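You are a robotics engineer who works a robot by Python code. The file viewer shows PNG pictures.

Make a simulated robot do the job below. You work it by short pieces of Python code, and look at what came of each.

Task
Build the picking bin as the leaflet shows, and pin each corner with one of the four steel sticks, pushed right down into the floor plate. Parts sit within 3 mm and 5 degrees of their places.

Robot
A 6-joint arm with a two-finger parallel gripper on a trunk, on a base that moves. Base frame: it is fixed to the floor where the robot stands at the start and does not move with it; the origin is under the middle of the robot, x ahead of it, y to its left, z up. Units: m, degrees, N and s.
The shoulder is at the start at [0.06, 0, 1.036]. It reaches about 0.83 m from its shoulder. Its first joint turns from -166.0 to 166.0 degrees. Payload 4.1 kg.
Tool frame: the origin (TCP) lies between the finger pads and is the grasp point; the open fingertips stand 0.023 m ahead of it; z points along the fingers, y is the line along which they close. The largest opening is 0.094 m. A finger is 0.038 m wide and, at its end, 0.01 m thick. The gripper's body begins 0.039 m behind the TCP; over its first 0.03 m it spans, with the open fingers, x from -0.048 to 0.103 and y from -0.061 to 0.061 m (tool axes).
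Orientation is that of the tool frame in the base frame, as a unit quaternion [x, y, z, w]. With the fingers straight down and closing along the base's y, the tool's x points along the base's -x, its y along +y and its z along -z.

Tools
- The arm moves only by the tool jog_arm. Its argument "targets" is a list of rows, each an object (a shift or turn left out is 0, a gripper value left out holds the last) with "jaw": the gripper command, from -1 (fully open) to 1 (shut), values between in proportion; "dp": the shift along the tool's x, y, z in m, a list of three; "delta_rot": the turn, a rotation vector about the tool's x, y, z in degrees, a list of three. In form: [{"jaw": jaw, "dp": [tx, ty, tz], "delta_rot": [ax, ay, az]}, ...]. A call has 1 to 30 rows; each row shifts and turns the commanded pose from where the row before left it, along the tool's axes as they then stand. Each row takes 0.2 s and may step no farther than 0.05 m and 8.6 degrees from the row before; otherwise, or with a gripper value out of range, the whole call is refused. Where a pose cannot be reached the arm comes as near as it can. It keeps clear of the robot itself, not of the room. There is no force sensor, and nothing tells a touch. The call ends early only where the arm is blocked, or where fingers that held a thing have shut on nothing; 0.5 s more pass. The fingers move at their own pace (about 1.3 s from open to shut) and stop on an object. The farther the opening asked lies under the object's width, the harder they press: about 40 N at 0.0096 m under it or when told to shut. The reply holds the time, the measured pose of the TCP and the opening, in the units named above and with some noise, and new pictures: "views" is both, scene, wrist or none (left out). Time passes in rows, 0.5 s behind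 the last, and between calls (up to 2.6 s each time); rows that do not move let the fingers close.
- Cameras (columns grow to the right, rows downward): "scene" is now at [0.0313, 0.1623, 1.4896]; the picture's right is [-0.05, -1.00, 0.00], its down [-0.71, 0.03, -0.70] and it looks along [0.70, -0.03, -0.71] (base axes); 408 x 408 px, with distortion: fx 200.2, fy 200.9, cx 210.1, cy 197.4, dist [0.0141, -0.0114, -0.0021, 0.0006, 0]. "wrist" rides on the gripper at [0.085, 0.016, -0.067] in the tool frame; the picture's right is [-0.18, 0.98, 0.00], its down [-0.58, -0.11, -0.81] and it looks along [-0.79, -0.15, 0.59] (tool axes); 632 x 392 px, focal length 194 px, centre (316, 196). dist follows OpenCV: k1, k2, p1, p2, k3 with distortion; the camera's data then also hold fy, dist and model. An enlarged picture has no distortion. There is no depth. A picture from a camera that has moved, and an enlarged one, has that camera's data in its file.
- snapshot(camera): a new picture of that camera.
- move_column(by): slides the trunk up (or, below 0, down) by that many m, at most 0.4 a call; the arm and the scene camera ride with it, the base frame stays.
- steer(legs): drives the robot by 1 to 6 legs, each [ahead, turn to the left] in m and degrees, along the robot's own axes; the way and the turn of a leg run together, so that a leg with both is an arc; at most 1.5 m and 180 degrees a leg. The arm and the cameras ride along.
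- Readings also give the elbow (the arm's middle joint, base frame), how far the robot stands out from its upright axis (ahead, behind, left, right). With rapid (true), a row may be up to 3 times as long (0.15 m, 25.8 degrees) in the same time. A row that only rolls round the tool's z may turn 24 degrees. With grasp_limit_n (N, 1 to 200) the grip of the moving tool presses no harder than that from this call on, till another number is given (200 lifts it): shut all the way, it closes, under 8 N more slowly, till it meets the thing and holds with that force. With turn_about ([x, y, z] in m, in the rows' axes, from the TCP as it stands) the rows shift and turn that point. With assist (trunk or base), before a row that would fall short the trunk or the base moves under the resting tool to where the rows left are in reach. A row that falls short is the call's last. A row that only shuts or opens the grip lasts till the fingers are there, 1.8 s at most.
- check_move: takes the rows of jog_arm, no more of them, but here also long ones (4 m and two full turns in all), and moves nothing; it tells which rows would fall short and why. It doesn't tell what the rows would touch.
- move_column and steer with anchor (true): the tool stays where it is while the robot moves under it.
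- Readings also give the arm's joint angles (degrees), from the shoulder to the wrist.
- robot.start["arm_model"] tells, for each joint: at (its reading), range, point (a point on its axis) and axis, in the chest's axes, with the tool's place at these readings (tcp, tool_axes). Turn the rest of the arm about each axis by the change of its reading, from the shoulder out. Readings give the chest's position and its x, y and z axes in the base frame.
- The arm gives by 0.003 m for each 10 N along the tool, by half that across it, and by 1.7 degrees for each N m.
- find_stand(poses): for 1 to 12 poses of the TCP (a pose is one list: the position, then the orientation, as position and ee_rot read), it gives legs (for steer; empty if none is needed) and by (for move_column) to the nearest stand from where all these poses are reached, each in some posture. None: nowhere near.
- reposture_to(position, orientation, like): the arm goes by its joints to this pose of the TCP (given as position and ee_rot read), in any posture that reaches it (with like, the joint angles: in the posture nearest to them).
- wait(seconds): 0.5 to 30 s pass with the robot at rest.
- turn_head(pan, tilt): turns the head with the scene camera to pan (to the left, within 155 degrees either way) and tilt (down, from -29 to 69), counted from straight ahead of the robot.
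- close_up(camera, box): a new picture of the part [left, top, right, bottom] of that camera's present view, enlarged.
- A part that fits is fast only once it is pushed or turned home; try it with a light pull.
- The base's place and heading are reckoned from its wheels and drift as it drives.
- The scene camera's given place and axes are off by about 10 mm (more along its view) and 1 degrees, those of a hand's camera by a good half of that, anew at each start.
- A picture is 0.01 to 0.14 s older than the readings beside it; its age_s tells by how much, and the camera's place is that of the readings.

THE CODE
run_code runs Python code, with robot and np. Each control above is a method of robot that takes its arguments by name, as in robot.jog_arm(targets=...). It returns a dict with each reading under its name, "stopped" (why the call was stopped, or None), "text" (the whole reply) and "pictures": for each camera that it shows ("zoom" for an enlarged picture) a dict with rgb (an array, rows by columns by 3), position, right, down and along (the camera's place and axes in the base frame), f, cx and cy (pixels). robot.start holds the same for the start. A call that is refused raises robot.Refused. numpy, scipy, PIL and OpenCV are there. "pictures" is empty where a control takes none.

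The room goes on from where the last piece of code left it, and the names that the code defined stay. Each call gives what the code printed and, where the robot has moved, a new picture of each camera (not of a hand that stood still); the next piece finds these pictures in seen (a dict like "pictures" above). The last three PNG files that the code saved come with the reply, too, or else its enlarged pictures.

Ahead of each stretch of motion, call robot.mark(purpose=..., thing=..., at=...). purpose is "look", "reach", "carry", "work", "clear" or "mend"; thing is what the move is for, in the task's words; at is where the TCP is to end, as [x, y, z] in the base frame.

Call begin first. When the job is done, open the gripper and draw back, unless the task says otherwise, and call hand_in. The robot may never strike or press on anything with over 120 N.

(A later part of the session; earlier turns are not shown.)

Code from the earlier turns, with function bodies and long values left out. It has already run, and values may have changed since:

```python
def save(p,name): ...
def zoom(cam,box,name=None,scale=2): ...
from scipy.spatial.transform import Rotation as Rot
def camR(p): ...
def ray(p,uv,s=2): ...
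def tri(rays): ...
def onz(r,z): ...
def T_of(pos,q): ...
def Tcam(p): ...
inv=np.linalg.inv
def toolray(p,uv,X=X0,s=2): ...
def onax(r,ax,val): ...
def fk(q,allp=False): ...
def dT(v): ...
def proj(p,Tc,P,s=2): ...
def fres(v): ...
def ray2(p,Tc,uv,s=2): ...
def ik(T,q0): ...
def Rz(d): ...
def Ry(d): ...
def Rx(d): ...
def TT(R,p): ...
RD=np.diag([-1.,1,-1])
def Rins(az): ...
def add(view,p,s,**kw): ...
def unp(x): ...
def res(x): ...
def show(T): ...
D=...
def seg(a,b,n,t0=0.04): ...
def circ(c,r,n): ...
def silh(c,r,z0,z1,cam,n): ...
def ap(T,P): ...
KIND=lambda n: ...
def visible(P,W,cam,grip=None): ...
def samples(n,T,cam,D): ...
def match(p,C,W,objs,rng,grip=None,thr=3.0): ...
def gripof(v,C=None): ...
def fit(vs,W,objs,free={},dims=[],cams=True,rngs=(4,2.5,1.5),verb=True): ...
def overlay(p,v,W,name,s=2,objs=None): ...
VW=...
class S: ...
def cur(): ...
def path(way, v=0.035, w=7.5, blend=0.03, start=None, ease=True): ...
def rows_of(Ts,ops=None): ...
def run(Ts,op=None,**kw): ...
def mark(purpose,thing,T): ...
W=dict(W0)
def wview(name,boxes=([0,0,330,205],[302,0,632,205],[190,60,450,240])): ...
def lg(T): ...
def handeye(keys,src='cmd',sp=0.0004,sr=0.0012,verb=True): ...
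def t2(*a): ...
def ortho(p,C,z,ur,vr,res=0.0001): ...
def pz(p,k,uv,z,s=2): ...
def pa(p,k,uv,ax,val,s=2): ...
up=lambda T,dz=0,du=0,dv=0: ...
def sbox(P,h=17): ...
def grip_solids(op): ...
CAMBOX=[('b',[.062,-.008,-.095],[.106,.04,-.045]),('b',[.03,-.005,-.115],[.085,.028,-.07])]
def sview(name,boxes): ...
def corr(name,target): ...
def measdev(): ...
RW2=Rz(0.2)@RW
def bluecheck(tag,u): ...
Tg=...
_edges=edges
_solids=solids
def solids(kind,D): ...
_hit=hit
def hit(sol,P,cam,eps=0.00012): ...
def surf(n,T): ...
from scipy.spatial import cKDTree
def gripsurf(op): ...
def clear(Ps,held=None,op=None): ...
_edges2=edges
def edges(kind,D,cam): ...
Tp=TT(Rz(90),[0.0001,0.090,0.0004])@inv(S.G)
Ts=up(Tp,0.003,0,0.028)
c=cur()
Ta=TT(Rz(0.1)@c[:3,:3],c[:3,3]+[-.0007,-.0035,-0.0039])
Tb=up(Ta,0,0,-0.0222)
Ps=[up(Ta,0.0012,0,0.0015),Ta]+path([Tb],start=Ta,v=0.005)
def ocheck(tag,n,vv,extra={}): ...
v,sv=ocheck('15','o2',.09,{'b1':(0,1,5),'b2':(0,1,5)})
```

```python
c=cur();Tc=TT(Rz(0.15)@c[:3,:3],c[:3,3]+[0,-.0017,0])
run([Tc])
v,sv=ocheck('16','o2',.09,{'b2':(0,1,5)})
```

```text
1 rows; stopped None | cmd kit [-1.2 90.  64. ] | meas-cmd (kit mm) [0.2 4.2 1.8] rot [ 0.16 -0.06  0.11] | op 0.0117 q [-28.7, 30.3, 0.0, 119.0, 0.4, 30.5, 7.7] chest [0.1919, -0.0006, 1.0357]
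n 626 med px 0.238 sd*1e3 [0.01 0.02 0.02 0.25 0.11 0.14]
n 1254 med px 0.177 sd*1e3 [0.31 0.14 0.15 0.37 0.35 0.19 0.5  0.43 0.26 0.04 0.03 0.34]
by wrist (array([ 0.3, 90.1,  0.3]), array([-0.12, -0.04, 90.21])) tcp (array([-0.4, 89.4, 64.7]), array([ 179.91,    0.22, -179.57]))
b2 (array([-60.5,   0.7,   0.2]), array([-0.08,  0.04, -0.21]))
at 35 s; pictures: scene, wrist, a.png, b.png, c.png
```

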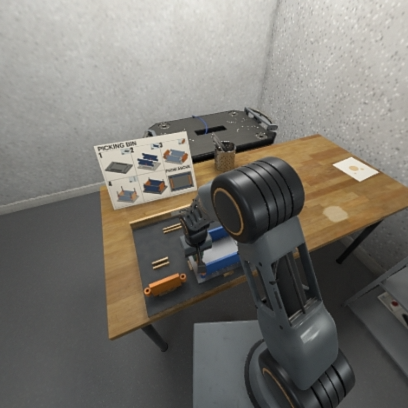

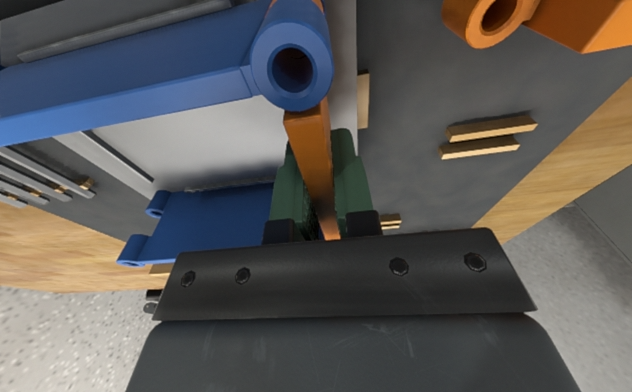

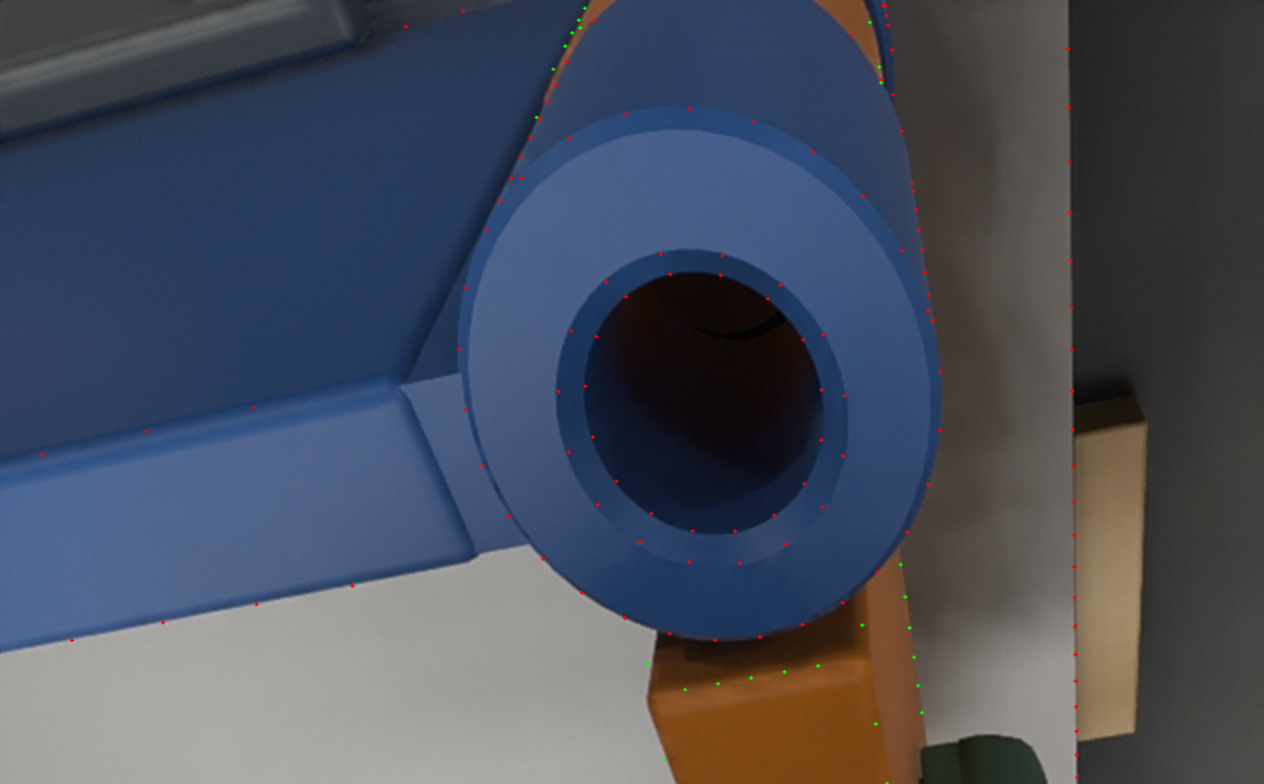

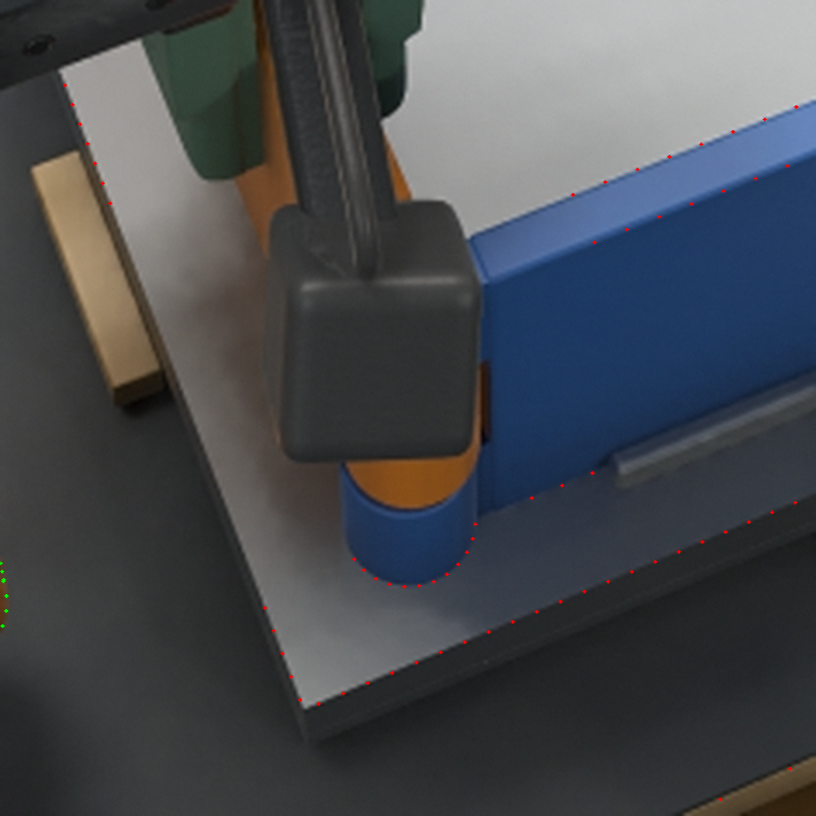

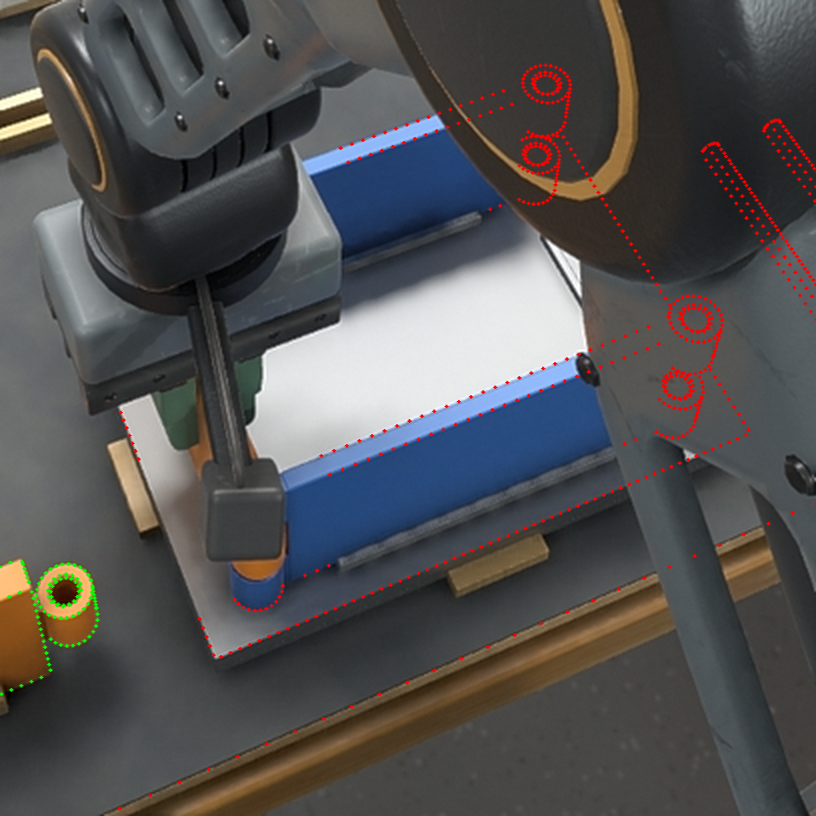

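```python
c=cur()
mark('clear','first orange end wall',up(c,0.055))
run([c]+path([up(c,0.055)],start=c,v=0.03),op=0.04)
v=wview('W17');sv=sview('S17',[[176,214,262,300],[130,238,198,306],sbox([-.06,.09,.035]),sbox([.06,.09,.035])])
fit([v],W,list(W),rngs=(10,6,3))
fit([v,sv],W,list(W),{'o2':(0,1,5),'b1':(0,1,5),'b2':(0,1,5)},rngs=(4,2,1.5));print(*[show(W[k]) for k in('o2','b1','b2')],show(v['C']@inv(S.X)),sep='\n')
overlay(v['pics'][0],v,W,'a.png',2)
if np.linalg.norm(W['o2'][:3,3]-[0,0.09,0])<0.0012:
    Tg=TT(RW2,[-0.0508,0.220,0.050])
    mark('reach','second orange end wall',Tg)
    Ps=path([up(Tg,0.07),Tg],blend=0.025,w=8.2);clear(Ps,None,0.04)
    run(Ps+[Tg],op=[0.04]*len(Ps)+[0.0])
    v=wview('W18')
    fit([v],W,[n for n in W if n!='o1'],rngs=(8,4,2,1.5));print(show(v['C']@inv(S.X)),show(cur()))
    for p,n in zip(v['pics'][:2],'bc'):overlay(p,v,W,n+'.png')
```

```text
4 rows; stopped None | cmd kit [ -1.2  90.  119. ] | meas-cmd (kit mm) [0.9 2.  0.6] rot [ 0.16 -0.06  0.11] | op 0.0405 q [-28.7, 22.6, 0.0, 118.8, 0.4, 38.4, 7.8] chest [0.192, -0.0006, 1.0357]
n 1248 med px 0.26 sd*1e3 [0.02 0.05 0.03 0.25 0.13 0.11]
n 2367 med px 0.172 sd*1e3 [0.34 0.29 0.19 0.02 0.02 0.42 0.03 0.02 0.3  0.02 0.02 0.14]
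(array([ 0.4, 89.8,  0.3]), array([-0.12, -0.04, 90.02]))
(array([60.6,  0.1,  0. ]), array([-0.13,  0.05, -0.11]))
(array([-60.3,   0.5,   0.2]), array([-0.08,  0.04, -0.14]))
(array([ -0.6,  88.7, 118.6]), array([ 179.77,    0.18, -179.62]))
[ -3.  96. 119.] held 0.0 hand 22.6 minz 95.0
[ -7. 106. 119.] held 0.0 hand 21.6 minz 95.1
[-12. 117. 119.] held 0.0 hand 21.7 minz 95.2
[-16. 128. 119.] held 0.0 hand 21.9 minz 95.2
[-20. 139. 119.] held 0.0 hand 22.7 minz 95.3
[-24. 150. 119.] held 0.0 hand 28.1 minz 95.4
[-28. 161. 120.] held 0.0 hand 37.0 minz 95.5
[-33. 172. 120.] held 0.0 hand 36.1 minz 95.6
[-37. 183. 120.] held 0.0 hand 36.2 minz 95.7
[-41. 194. 120.] held 0.0 hand 36.3 minz 95.8
[-45. 205. 120.] held 0.0 hand 36.8 minz 95.9
[-49. 215. 118.] held 0.0 hand 36.4 minz 93.8
[-51. 220.  99.] held 0.0 hand 19.8 minz 74.5
[-51. 220.  66.] held 0.0 hand 13.0 minz 42.3
[-51. 220.  50.] held 0.0 hand 12.9 minz 26.0
16 rows; stopped None | cmd kit [-50.8 220.   50. ] | meas-cmd (kit mm) [-1.2  2.5  1.2] rot [-0.16 -0.02  0.42] | op 0.0115 q [-49.5, 32.2, 0.0, 119.7, -0.4, 28.2, 119.3] chest [0.1918, -0.0006, 1.0357]
n 118 med px 0.072 sd*1e3 [0.15 0.14 0.11 0.71 0.66 0.23]
(array([-49.7, 221.9,  50.1]), array([179.94,   0.16,  90.38])) (array([-50.8, 220. ,  50. ]), array([180. ,   0. ,  90.2]))
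at 41 s; pictures: scene, wrist, a.png, b.png, c.png
```

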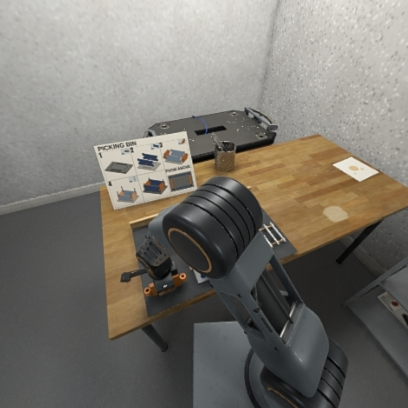

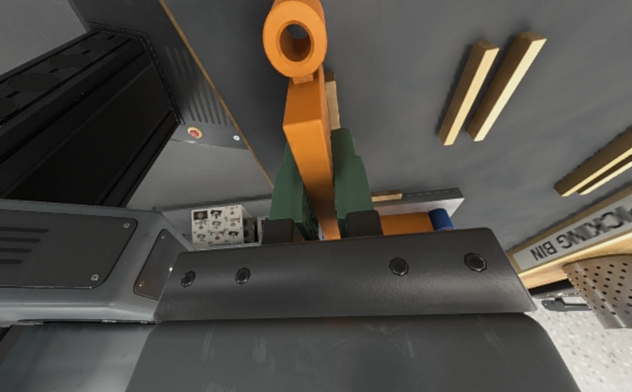

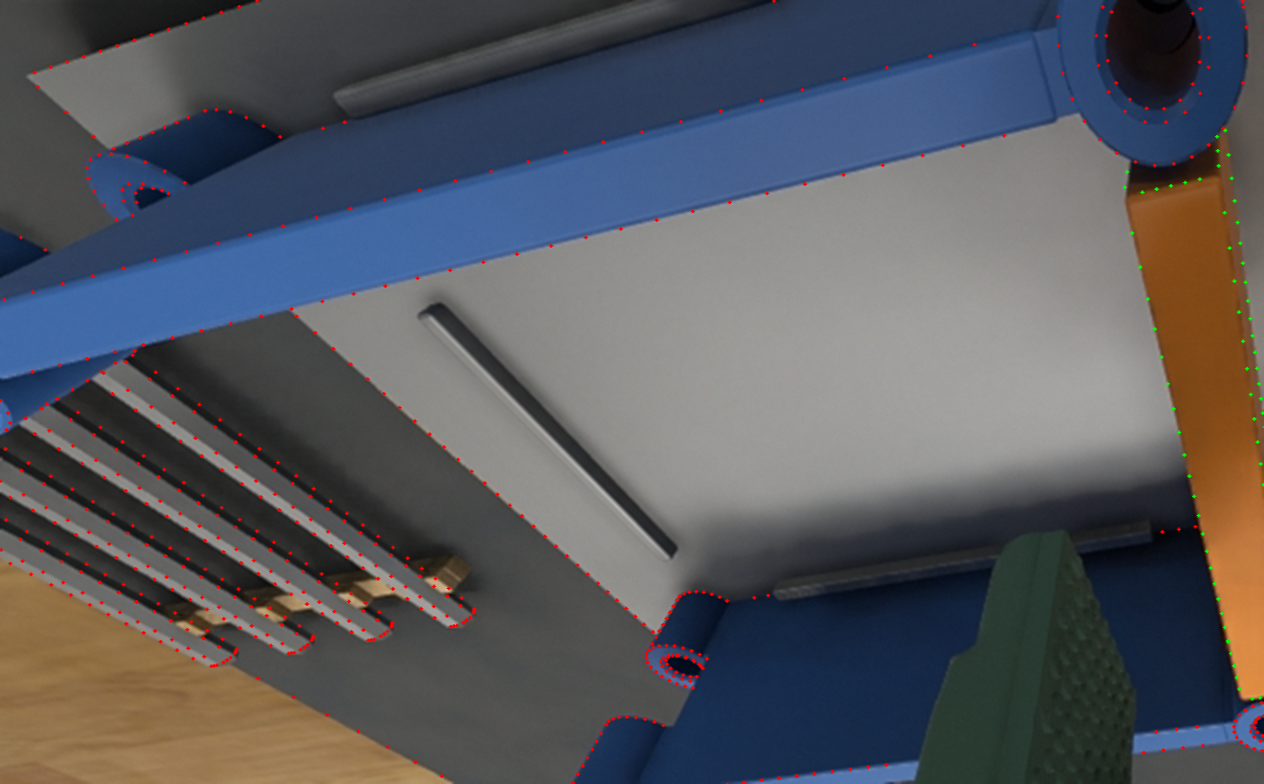

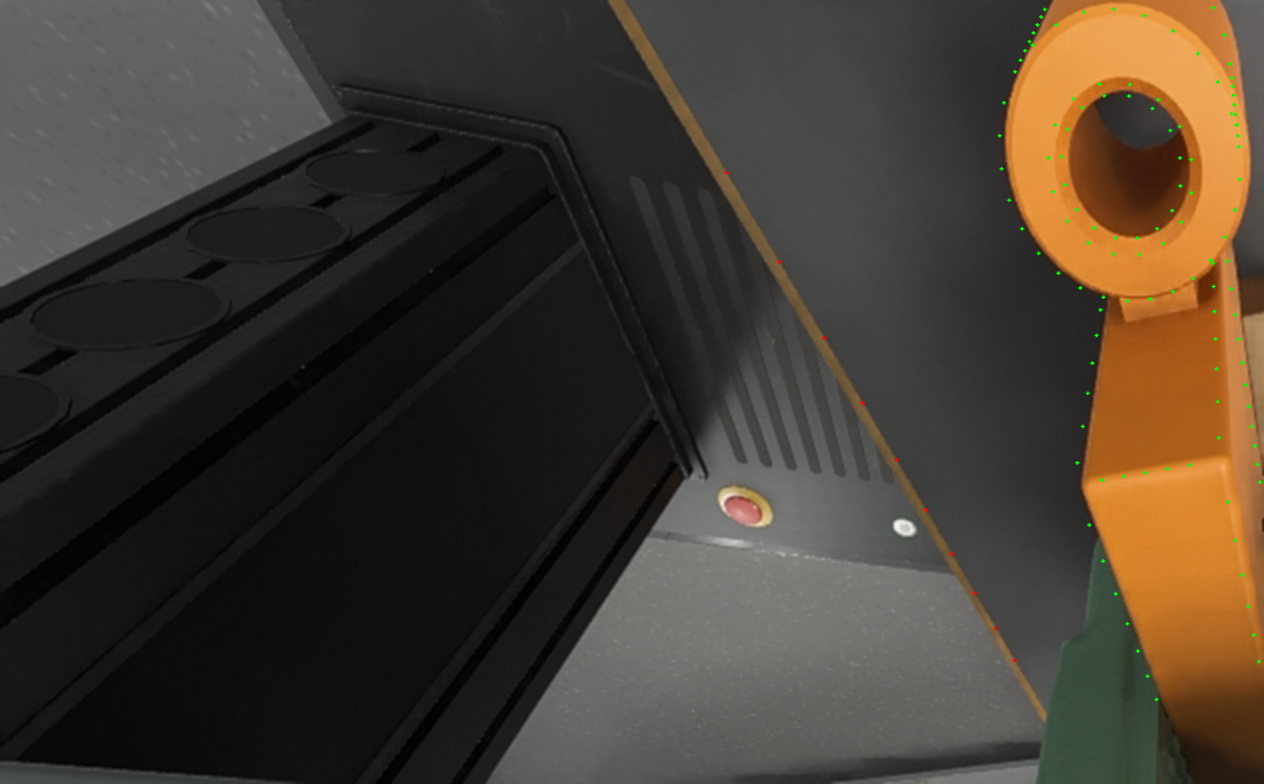

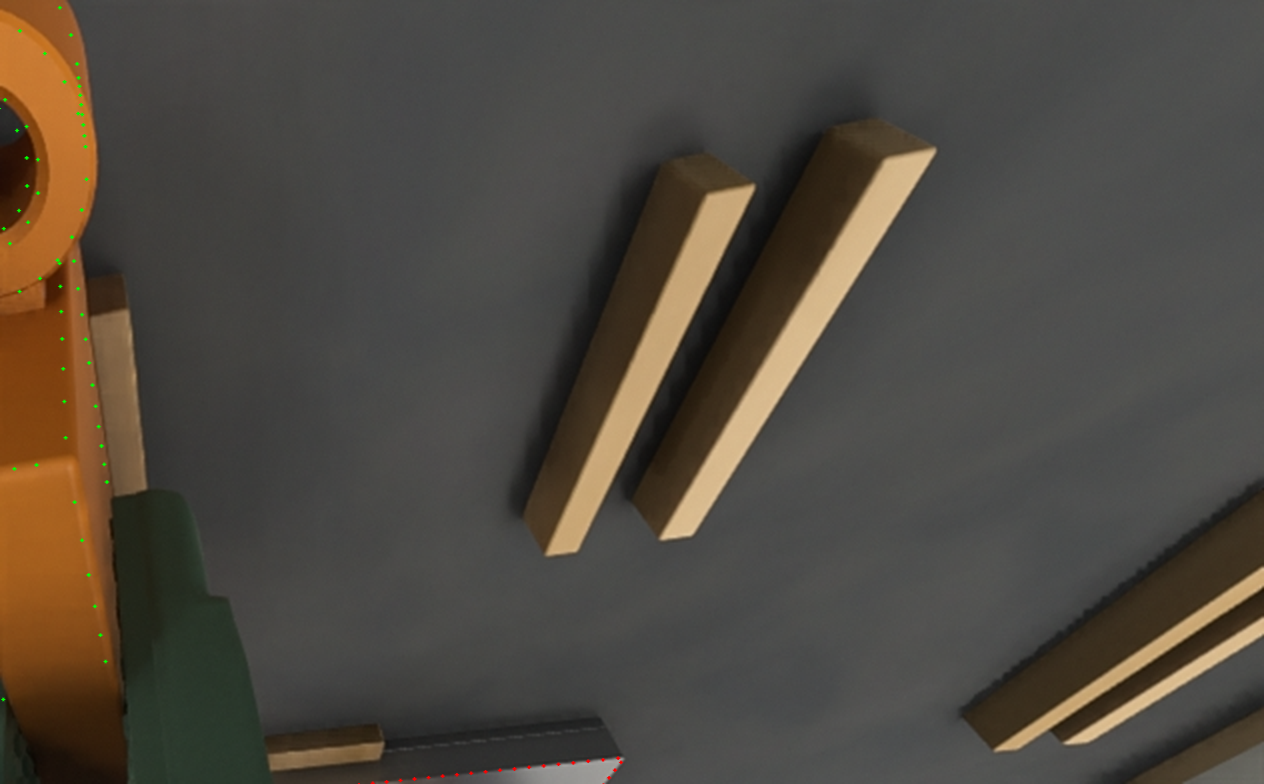

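```python
S.G=TT(Rot.from_euler('xyz',[-179.88,-0.05,90.22],degrees=True).as_matrix(),[-0.0016,0.0005,0.0638])
Tp=TT(Rz(-90),[0.0,-0.090,0.0004])@inv(S.G);Ts=up(Tp,0.003,0,-0.028)
Ps=path([up(Tg,0.112),up(Ts,0.095,0,-0.003),Ts],blend=0.035,w=8.2,v=0.04)
clear(Ps,'o1');cm=robot.check_move(targets=rows_of(Ps)[0])['text'];print(cm)
CH=TT(np.eye(3),[0.1918,-0.001,1.036])
def qpath(Ps,q=None):
    q=S.r['joint angles'] if q is None else q;out=[]
    for T in Ps:q,e=ik(inv(CH)@S.K@T,q);out.append(np.r_[q[[0,1,3,4,5,6]],e])
    return np.array(out)
Q=qpath(Ps);print(np.round(Q.min(0)),np.round(Q.max(0)))
if cm=='every row is in reach' and Q[:,5].max()<169:
    mark('carry','second orange end wall',Tp);run(Ps);del S.off
    v,sv=ocheck('19','o1',-.1)
```

```text
[-51. 220.  69.] held 44.7 hand 96.4 minz 45.0
[-51. 220. 107.] held 48.9 hand 100.5 minz 83.0
[-50. 218. 142.] held 55.5 hand 107.9 minz 118.4
[-48. 202. 160.] held 57.1 hand 104.2 minz 136.3
[-44. 174. 162.] held 35.7 hand 85.4 minz 138.0
[-39. 145. 162.] held 24.8 hand 69.2 minz 138.0
[-35. 115. 162.] held 24.8 hand 64.6 minz 138.0
[-30.  86. 162.] held 24.8 hand 64.6 minz 138.1
[-26.  56. 162.] held 24.8 hand 64.6 minz 138.1
[-21.  27. 162.] held 24.8 hand 65.2 minz 138.1
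[-16.  -3. 162.] held 24.8 hand 66.1 minz 138.1
[-12. -32. 162.] held 24.8 hand 67.4 minz 138.1
[ -7. -62. 162.] held 24.8 hand 69.4 minz 138.1
[ -3. -91. 162.] held 24.8 hand 70.2 minz 138.1
[   1. -113.  153.] held 19.5 hand 63.7 minz 128.9
[   2. -119.  124.] held 15.5 hand 40.9 minz 100.1
[   2. -118.   86.] held 9.2 hand 30.8 minz 62.1
[   2. -117.   67.] held 3.6 hand 30.0 minz 43.1
every row is in reach
[-49.  13. 113.  -0.  30. 119.   0.] [  1.  33. 124.  -0.  46. 159.   0.]
18 rows; stopped None | cmd kit [   1.7 -117.4   67.2] | meas-cmd (kit mm) [1.5 0.6 0.1] rot [-0.19 -0.2   0.13] | op 0.0114 q [0.8, 33.1, 0.0, 113.1, -0.3, 33.5, 159.2] chest [0.1918, -0.0006, 1.0357]
n 941 med px 0.212 sd*1e3 [0.03 0.02 0.03 0.26 0.2  0.21]
n 2366 med px 0.175 sd*1e3 [0.03 0.01 0.03 0.24 0.17 0.19 0.15 0.17 0.07 0.23 0.18 0.12]
by wrist (array([   2.5, -119.9,    2.6]), array([  0.32,  -0.45, -90.08])) tcp (array([   3.9, -118.8,   66.4]), array([179.5 ,  -0.2 ,   0.14]))
at 45 s; pictures: scene, wrist, a.png, b.png, c.png
```

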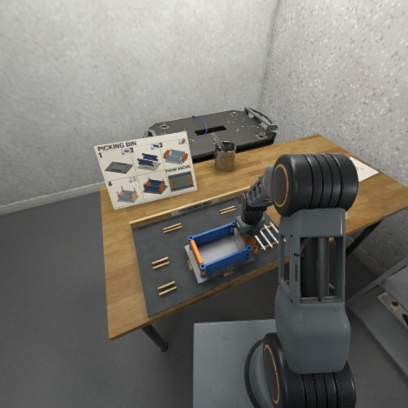

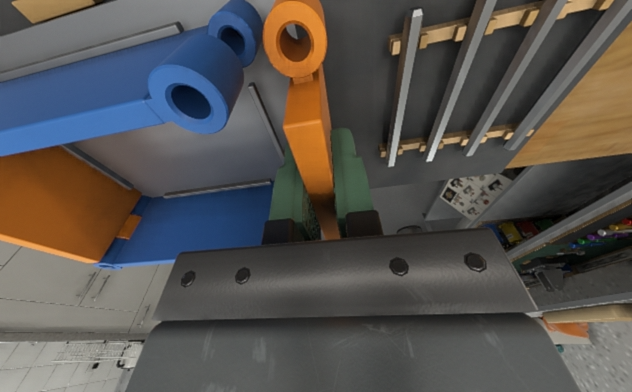

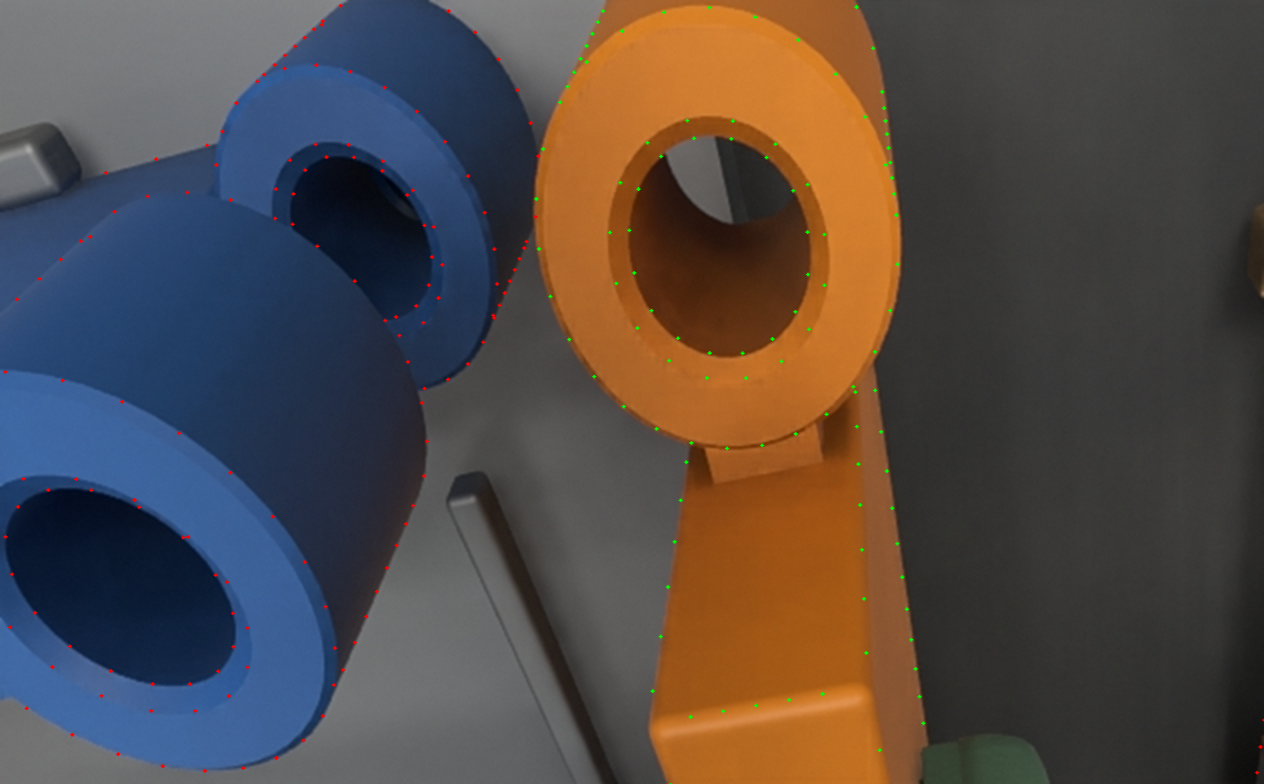

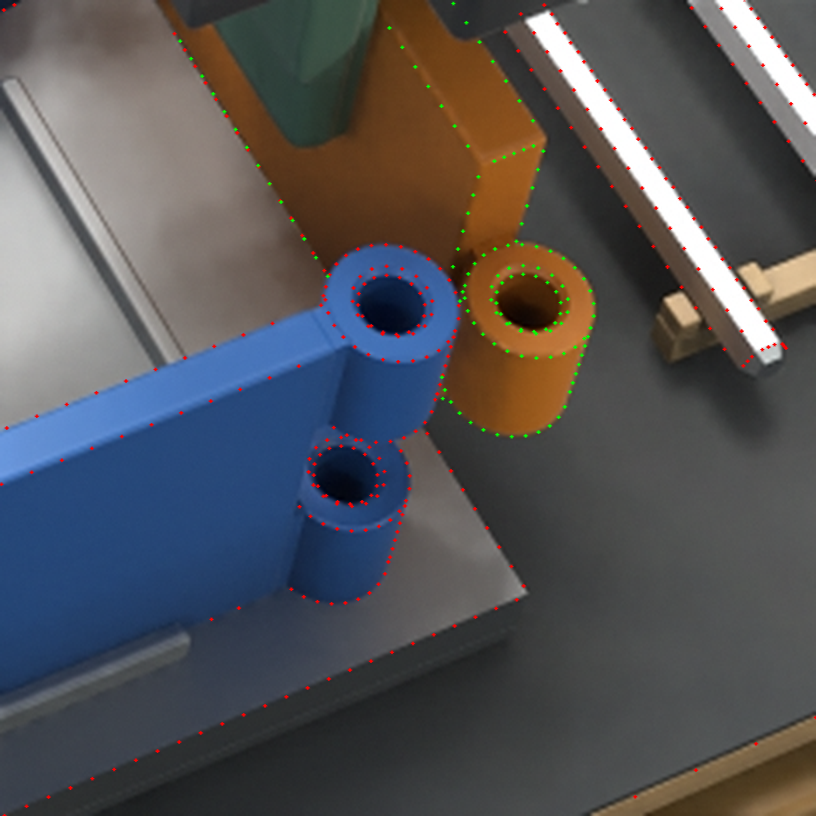

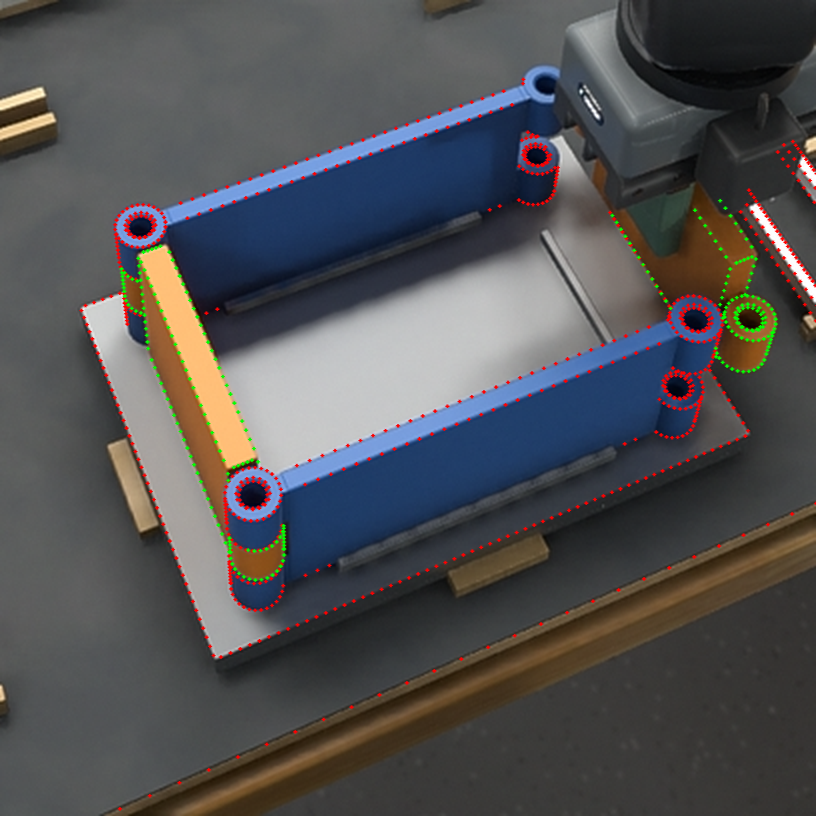

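```python
Ta=corr('o1',TT(Rz(-90),[0.0,-0.1125,0.0002]))
mark('work','second orange end wall',up(Ta,0,0,0.0225))
run([up(Ta,0.002,0.0005,-0.003),Ta])
v,sv=ocheck('20','o1',-.1)
```

```text
2 rows; stopped None | cmd kit [  -0.4 -110.6   64.9] | meas-cmd (kit mm) [0.5 1.8 0.6] rot [0.04 0.06 0.06] | op 0.0114 q [0.1, 33.0, 0.0, 113.7, 0.6, 33.8, 159.1] chest [0.1919, -0.0007, 1.0357]
n 849 med px 0.205 sd*1e3 [0.03 0.01 0.03 0.23 0.17 0.19]
n 2158 med px 0.177 sd*1e3 [0.02 0.01 0.03 0.22 0.16 0.18 0.16 0.21 0.08 0.27 0.2  0.12]
by wrist (array([  -0.2, -111.4,    1.2]), array([ -0.16,   0.31, -90.1 ])) tcp (array([   1.7, -111.1,   65. ]), array([-179.74,    0.28,    0.12]))
at 45 s; pictures: scene, wrist, a.png, b.png, c.png
```

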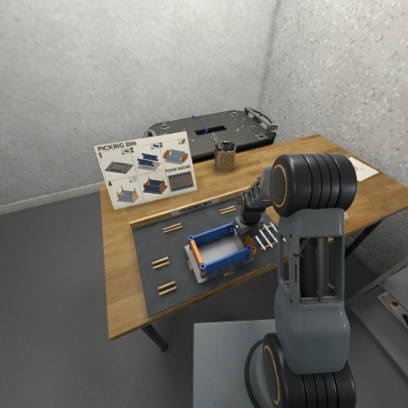

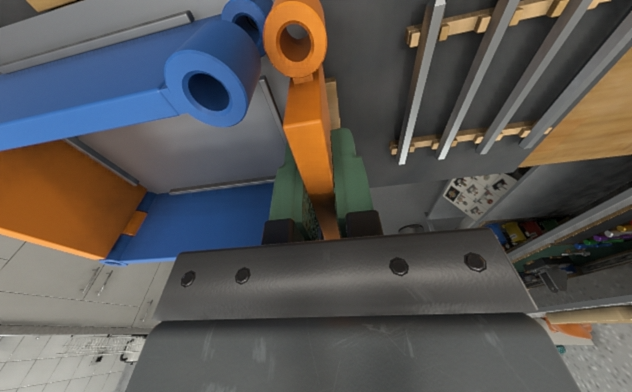

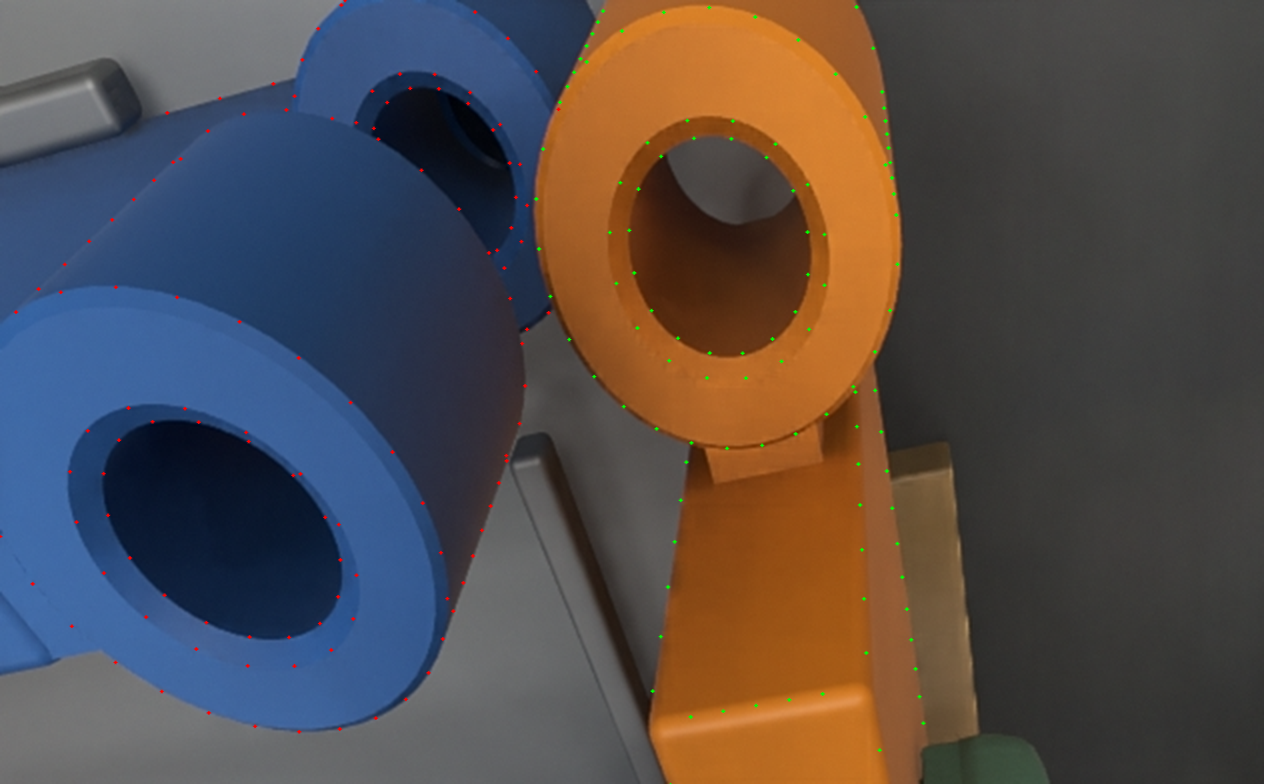

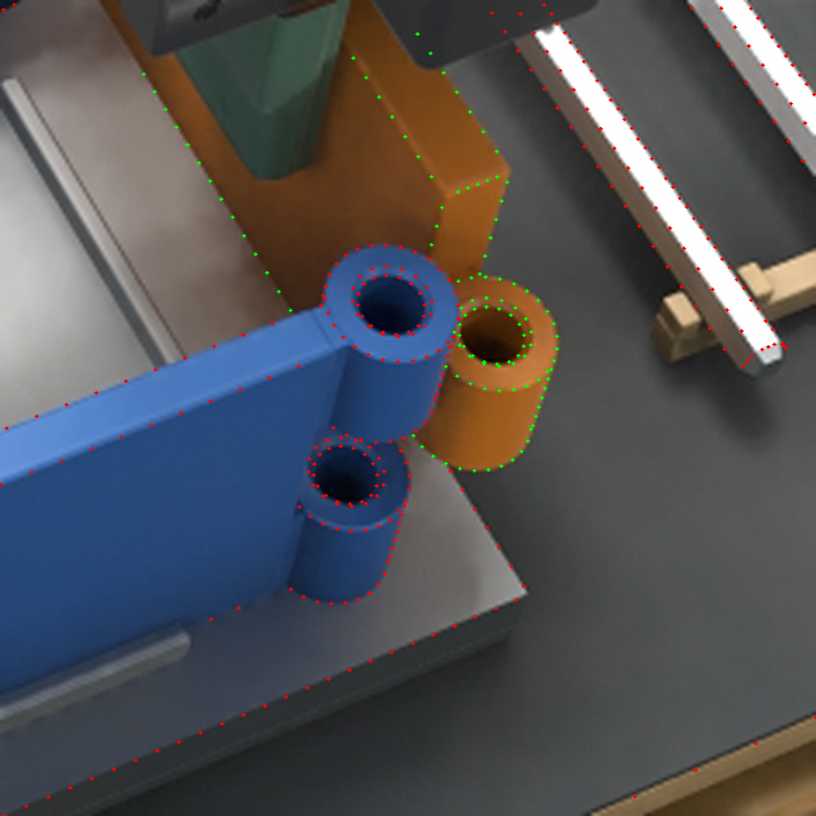

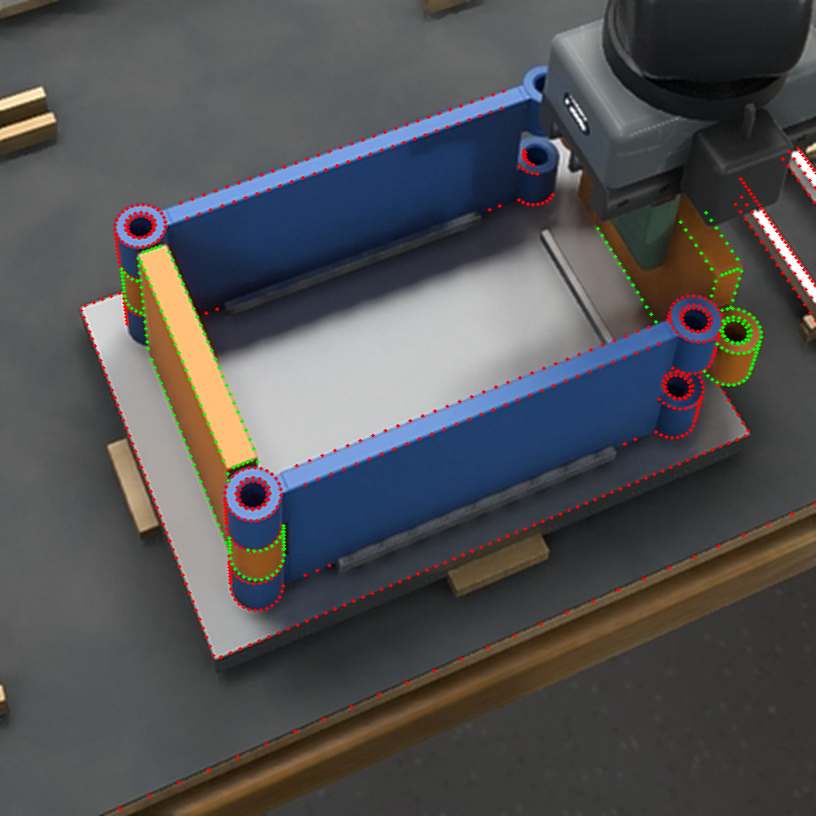

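```python
c=cur();Ta=up(c,-0.0014,0.0002,0.0);Tb=up(Ta,0,0,0.0215)
run([Ta]+path([Tb],start=Ta,v=0.005))
v,sv=ocheck('21','o1',-.09,{'b1':(0,1,5),'b2':(0,1,5)})
```

```text
7 rows; stopped None | cmd kit [ -0.2 -89.1  63.5] | meas-cmd (kit mm) [-0.1  1.3  0.5] rot [0.04 0.06 0.06] | op 0.0114 q [-2.7, 32.4, 0.0, 115.2, 0.7, 32.9, 161.9] chest [0.1919, -0.0007, 1.0357]
n 788 med px 0.213 sd*1e3 [0.01 0.01 0.02 0.22 0.12 0.15]
n 1982 med px 0.162 sd*1e3 [0.2  0.3  0.11 0.39 0.24 0.16 0.03 0.02 0.28 0.03 0.03 0.27]
by wrist (array([ -0.1, -90.2,   0.1]), array([ -0.21,   0.39, -90.14])) tcp (array([  1.9, -90.1,  63.9]), array([-179.66,    0.33,    0.08]))
b1 (array([60.6, -0. ,  0. ]), array([-0.13,  0.05, -0.04]))
b2 (array([-60.3,   0.5,   0.2]), array([-0.08,  0.04, -0.21]))
at 47 s; pictures: scene, wrist, a.png, b.png, c.png
```

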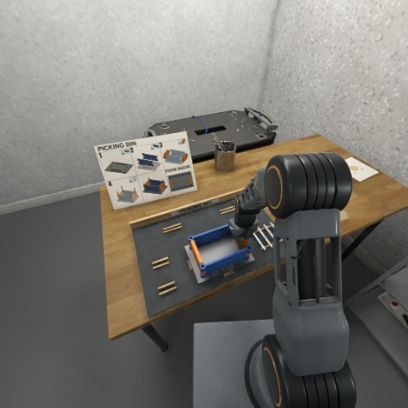

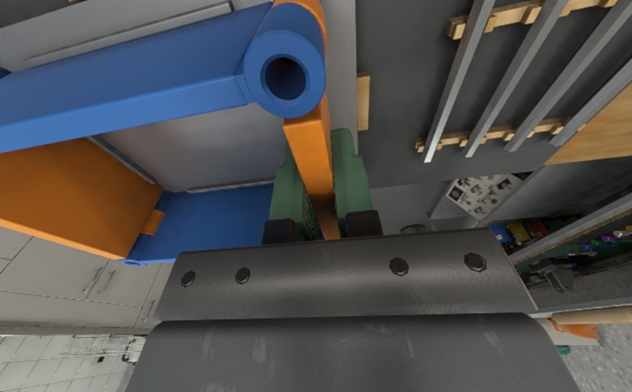

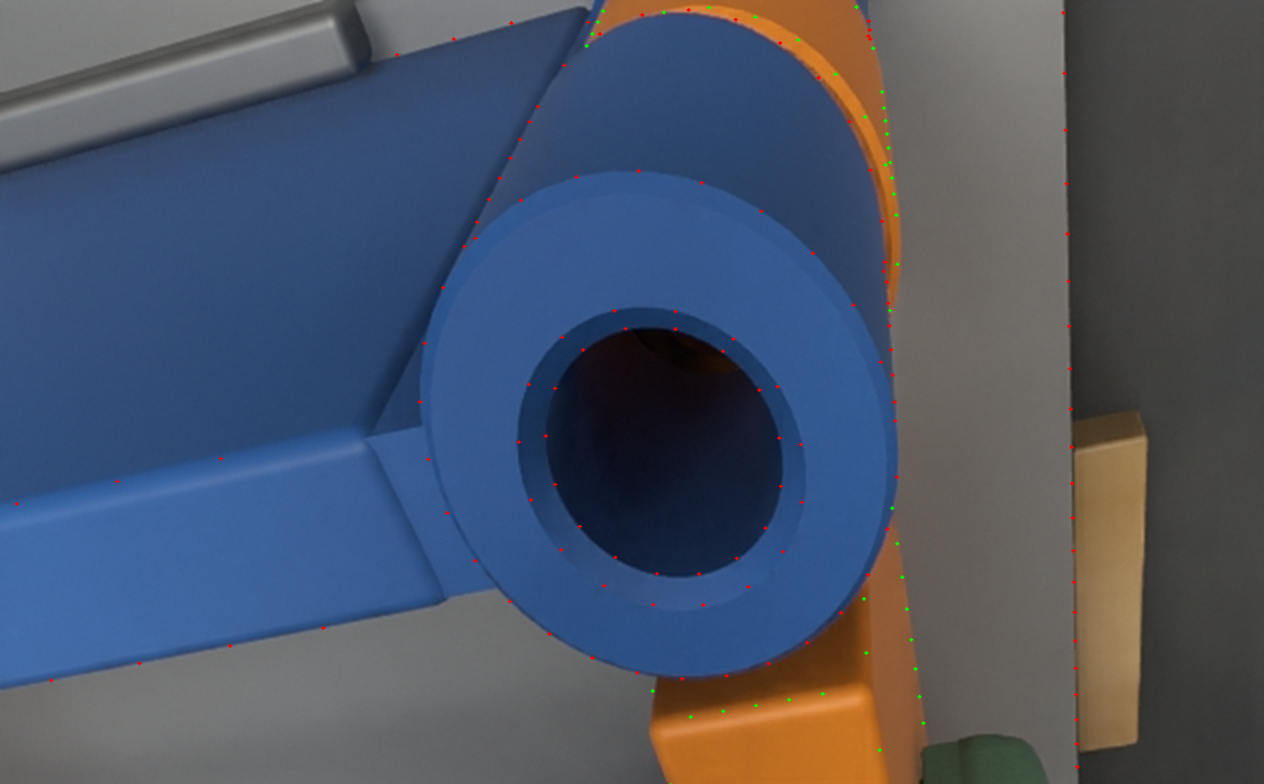

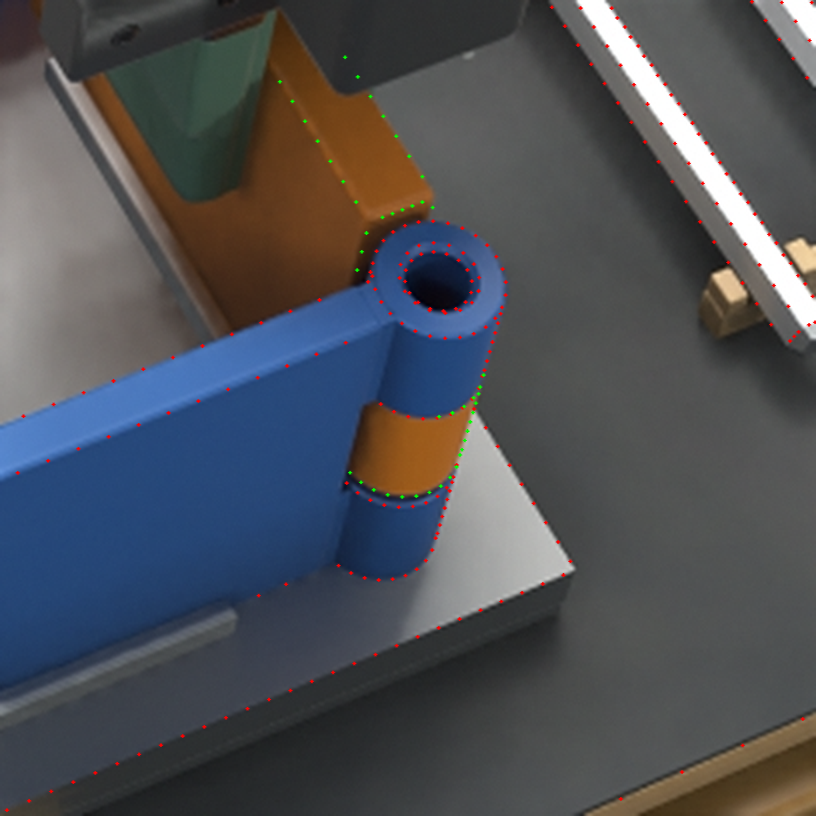

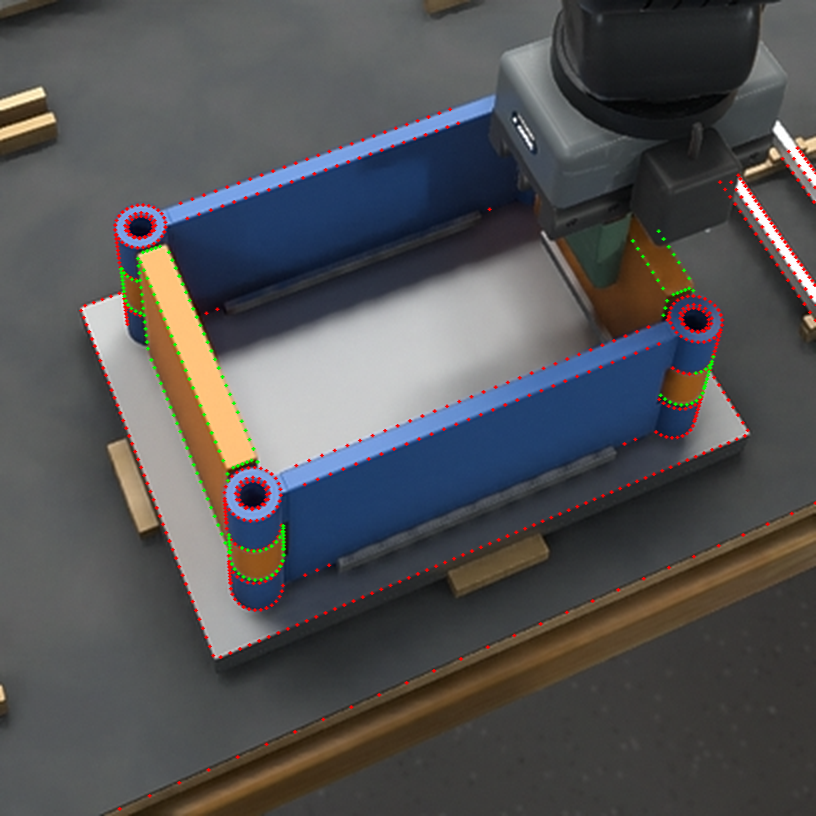

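```python
c=cur()
mark('clear','second orange end wall',up(c,0.05))
run([c]+path([up(c,0.05)],start=c,v=0.03),op=0.03)
W['o1']=TT(Rz(-90.1),[0,-.0902,.0002]);W['o2']=TT(Rz(90),W['o2'][:3,3])
v=wview('W22');v['C']=S.off@v['C'];sv=sview('S22',[[176,214,262,300],sbox([-.06,-.09,.035]),sbox([.06,-.09,.035]),sbox([-.06,.09,.035]),sbox([.06,.09,.035])])
fit([v],W,list(W),rngs=(10,6,3))
fit([v,sv],W,list(W),{k:(0,1,5) for k in('o1','o2','b1','b2')},rngs=(4,2,1.5));print(*[(k,show(W[k])) for k in('o1','o2','b1','b2')],show(v['C']@inv(S.X)),sep='\n')
keys=['W1','W2','W3','W4','W5','W8','W9','W10','W12','W13','W14','W17','W18','W19','W20','W22']
Xn,Kn=handeye(keys,'cmd',sp=0.0007,sr=0.003)
A=28
RS=Ry(A)@Rz(180)@RD
def Tpick(i):
    ca,sa=np.cos(np.radians(A)),np.sin(np.radians(A))
    zc=-0.0118;uc=0.032-0.0088*sa/ca-0.0022
    return TT(RS,[uc-(0.019*ca-0.023*sa),-0.175-0.033*i+0.0005,zc+0.019*sa+0.023*ca])
Tg=Tpick(0);print(Tg)
Ps=path([up(Tg,0.095),up(Tg,0.02)],blend=0.02);clear(Ps+[Tg],None,0.023);print(np.round(qpath(Ps+[Tg])))
```

```text
4 rows; stopped None | cmd kit [ -0.2 -89.1 113.5] | meas-cmd (kit mm) [-0.4  3.9  2.3] rot [-0.07  0.08  0.06] | op 0.0295 q [-2.8, 25.3, 0.0, 115.3, 0.5, 39.8, 162.1] chest [0.1918, -0.0007, 1.0357]
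n 1340 med px 0.29 sd*1e3 [0.04 0.05 0.03 0.29 0.16 0.14]
n 2970 med px 0.175 sd*1e3 [0.02 0.03 0.38 0.02 0.03 0.32 0.03 0.02 0.22 0.03 0.02 0.19]
('o1', (array([  0.3, -89.7,   0.2]), array([  0.  ,   0.  , -90.02])))
('o2', (array([ 0.3, 89.8,  0.3]), array([ 0.  ,  0.  , 90.01])))
('b1', (array([60.2,  0.1,  0. ]), array([-0.13,  0.05,  0.01])))
('b2', (array([-60.3,   0.6,   0.2]), array([-0.08,  0.04, -0.1 ])))
(array([  0.9, -88.9, 114.6]), array([-179.64,    0.25,    0.13]))
cmd dX (array([-1.8, -0. ,  0. ]), array([-0.01,  0.36,  0.04])) K (array([626.9, 103.1, 773.2]), array([ 0.06, -0.07, 20.3 ])) scale -0.0008
   W1 [ 0.21  0.02 -0.77] [0.04 0.01 0.01]
   W2 [0.64 0.31 0.61] [0.15 0.04 0.15]
   W3 [ 0.3  -0.01 -0.48] [-0.05  0.1  -0.01]
   W4 [-1.1   0.78  0.62] [-0.11 -0.07  0.11]
   W5 [-0.48  0.14 -1.37] [-0.13  0.01  0.07]
   W8 [-0.33  0.63  0.11] [-0.1  -0.08 -0.15]
   W9 [ 0.03 -0.35  0.54] [-0.08  0.26  0.07]
   W10 [-0.22 -0.56  1.26] [ 0.01  0.18 -0.04]
   W12 [ 0.27 -0.8  -0.87] [-0.07  0.14 -0.09]
   W13 [-0.33  0.48  1.03] [0.02 0.19 0.1 ]
   W14 [ 0.05 -0.27  0.2 ] [ 0.04  0.01 -0.13]
   W17 [ 0.3  -0.25 -0.49] [ 0.24 -0.07 -0.04]
   W18 [0.2  1.32 0.29] [-0.11 -0.01  0.23]
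   W19 [ 0.55 -1.22 -1.22] [-0.35 -0.26 -0.03]
   W20 [ 0.49 -0.42 -0.2 ] [-0.04 -0.09 -0.13]
   W22 [-0.57  0.22  0.73] [ 0.06 -0.12 -0.12]
[[ 0.8829 -0.     -0.4695  0.0191]
 [-0.     -1.      0.     -0.1745]
 [-0.4695  0.     -0.8829  0.0174]
 [ 0.      0.      0.      1.    ]]
[   2. -100.  113.] held 0.0 hand 15.4 minz 87.9
[   7. -123.  113.] held 0.0 hand 12.8 minz 85.6
[  13. -145.  113.] held 0.0 hand 27.8 minz 83.7
[  17. -167.  111.] held 0.0 hand 48.0 minz 81.0
[  19. -175.   88.] held 0.0 hand 40.9 minz 58.0
[  19. -175.   54.] held 0.0 hand 19.2 minz 24.1
[  19. -175.   37.] held 0.0 hand 9.7 minz 7.1
[  19. -174.   17.] held 0.0 hand 5.6 minz -12.9
[[ -2.  28. 111.  -1.  45. 162.   0.]
 [ -0.  33. 104.  -4.  54. 163.   0.]
 [  1.  38.  95.  -7.  64. 163.   0.]
 [  2.  44.  87. -10.  73. 162.   0.]
 [  3.  48.  83. -11.  74. 163.   0.]
 [  3.  52.  83. -11.  71. 163.   0.]
 [  3.  55.  82. -11.  70. 164.   0.]
 [  3.  57.  81. -11.  68. 164.   0.]]
at 49 s; pictures: scene, wrist, 225_zoom.png, 226_zoom.png, 227_zoom.png
```

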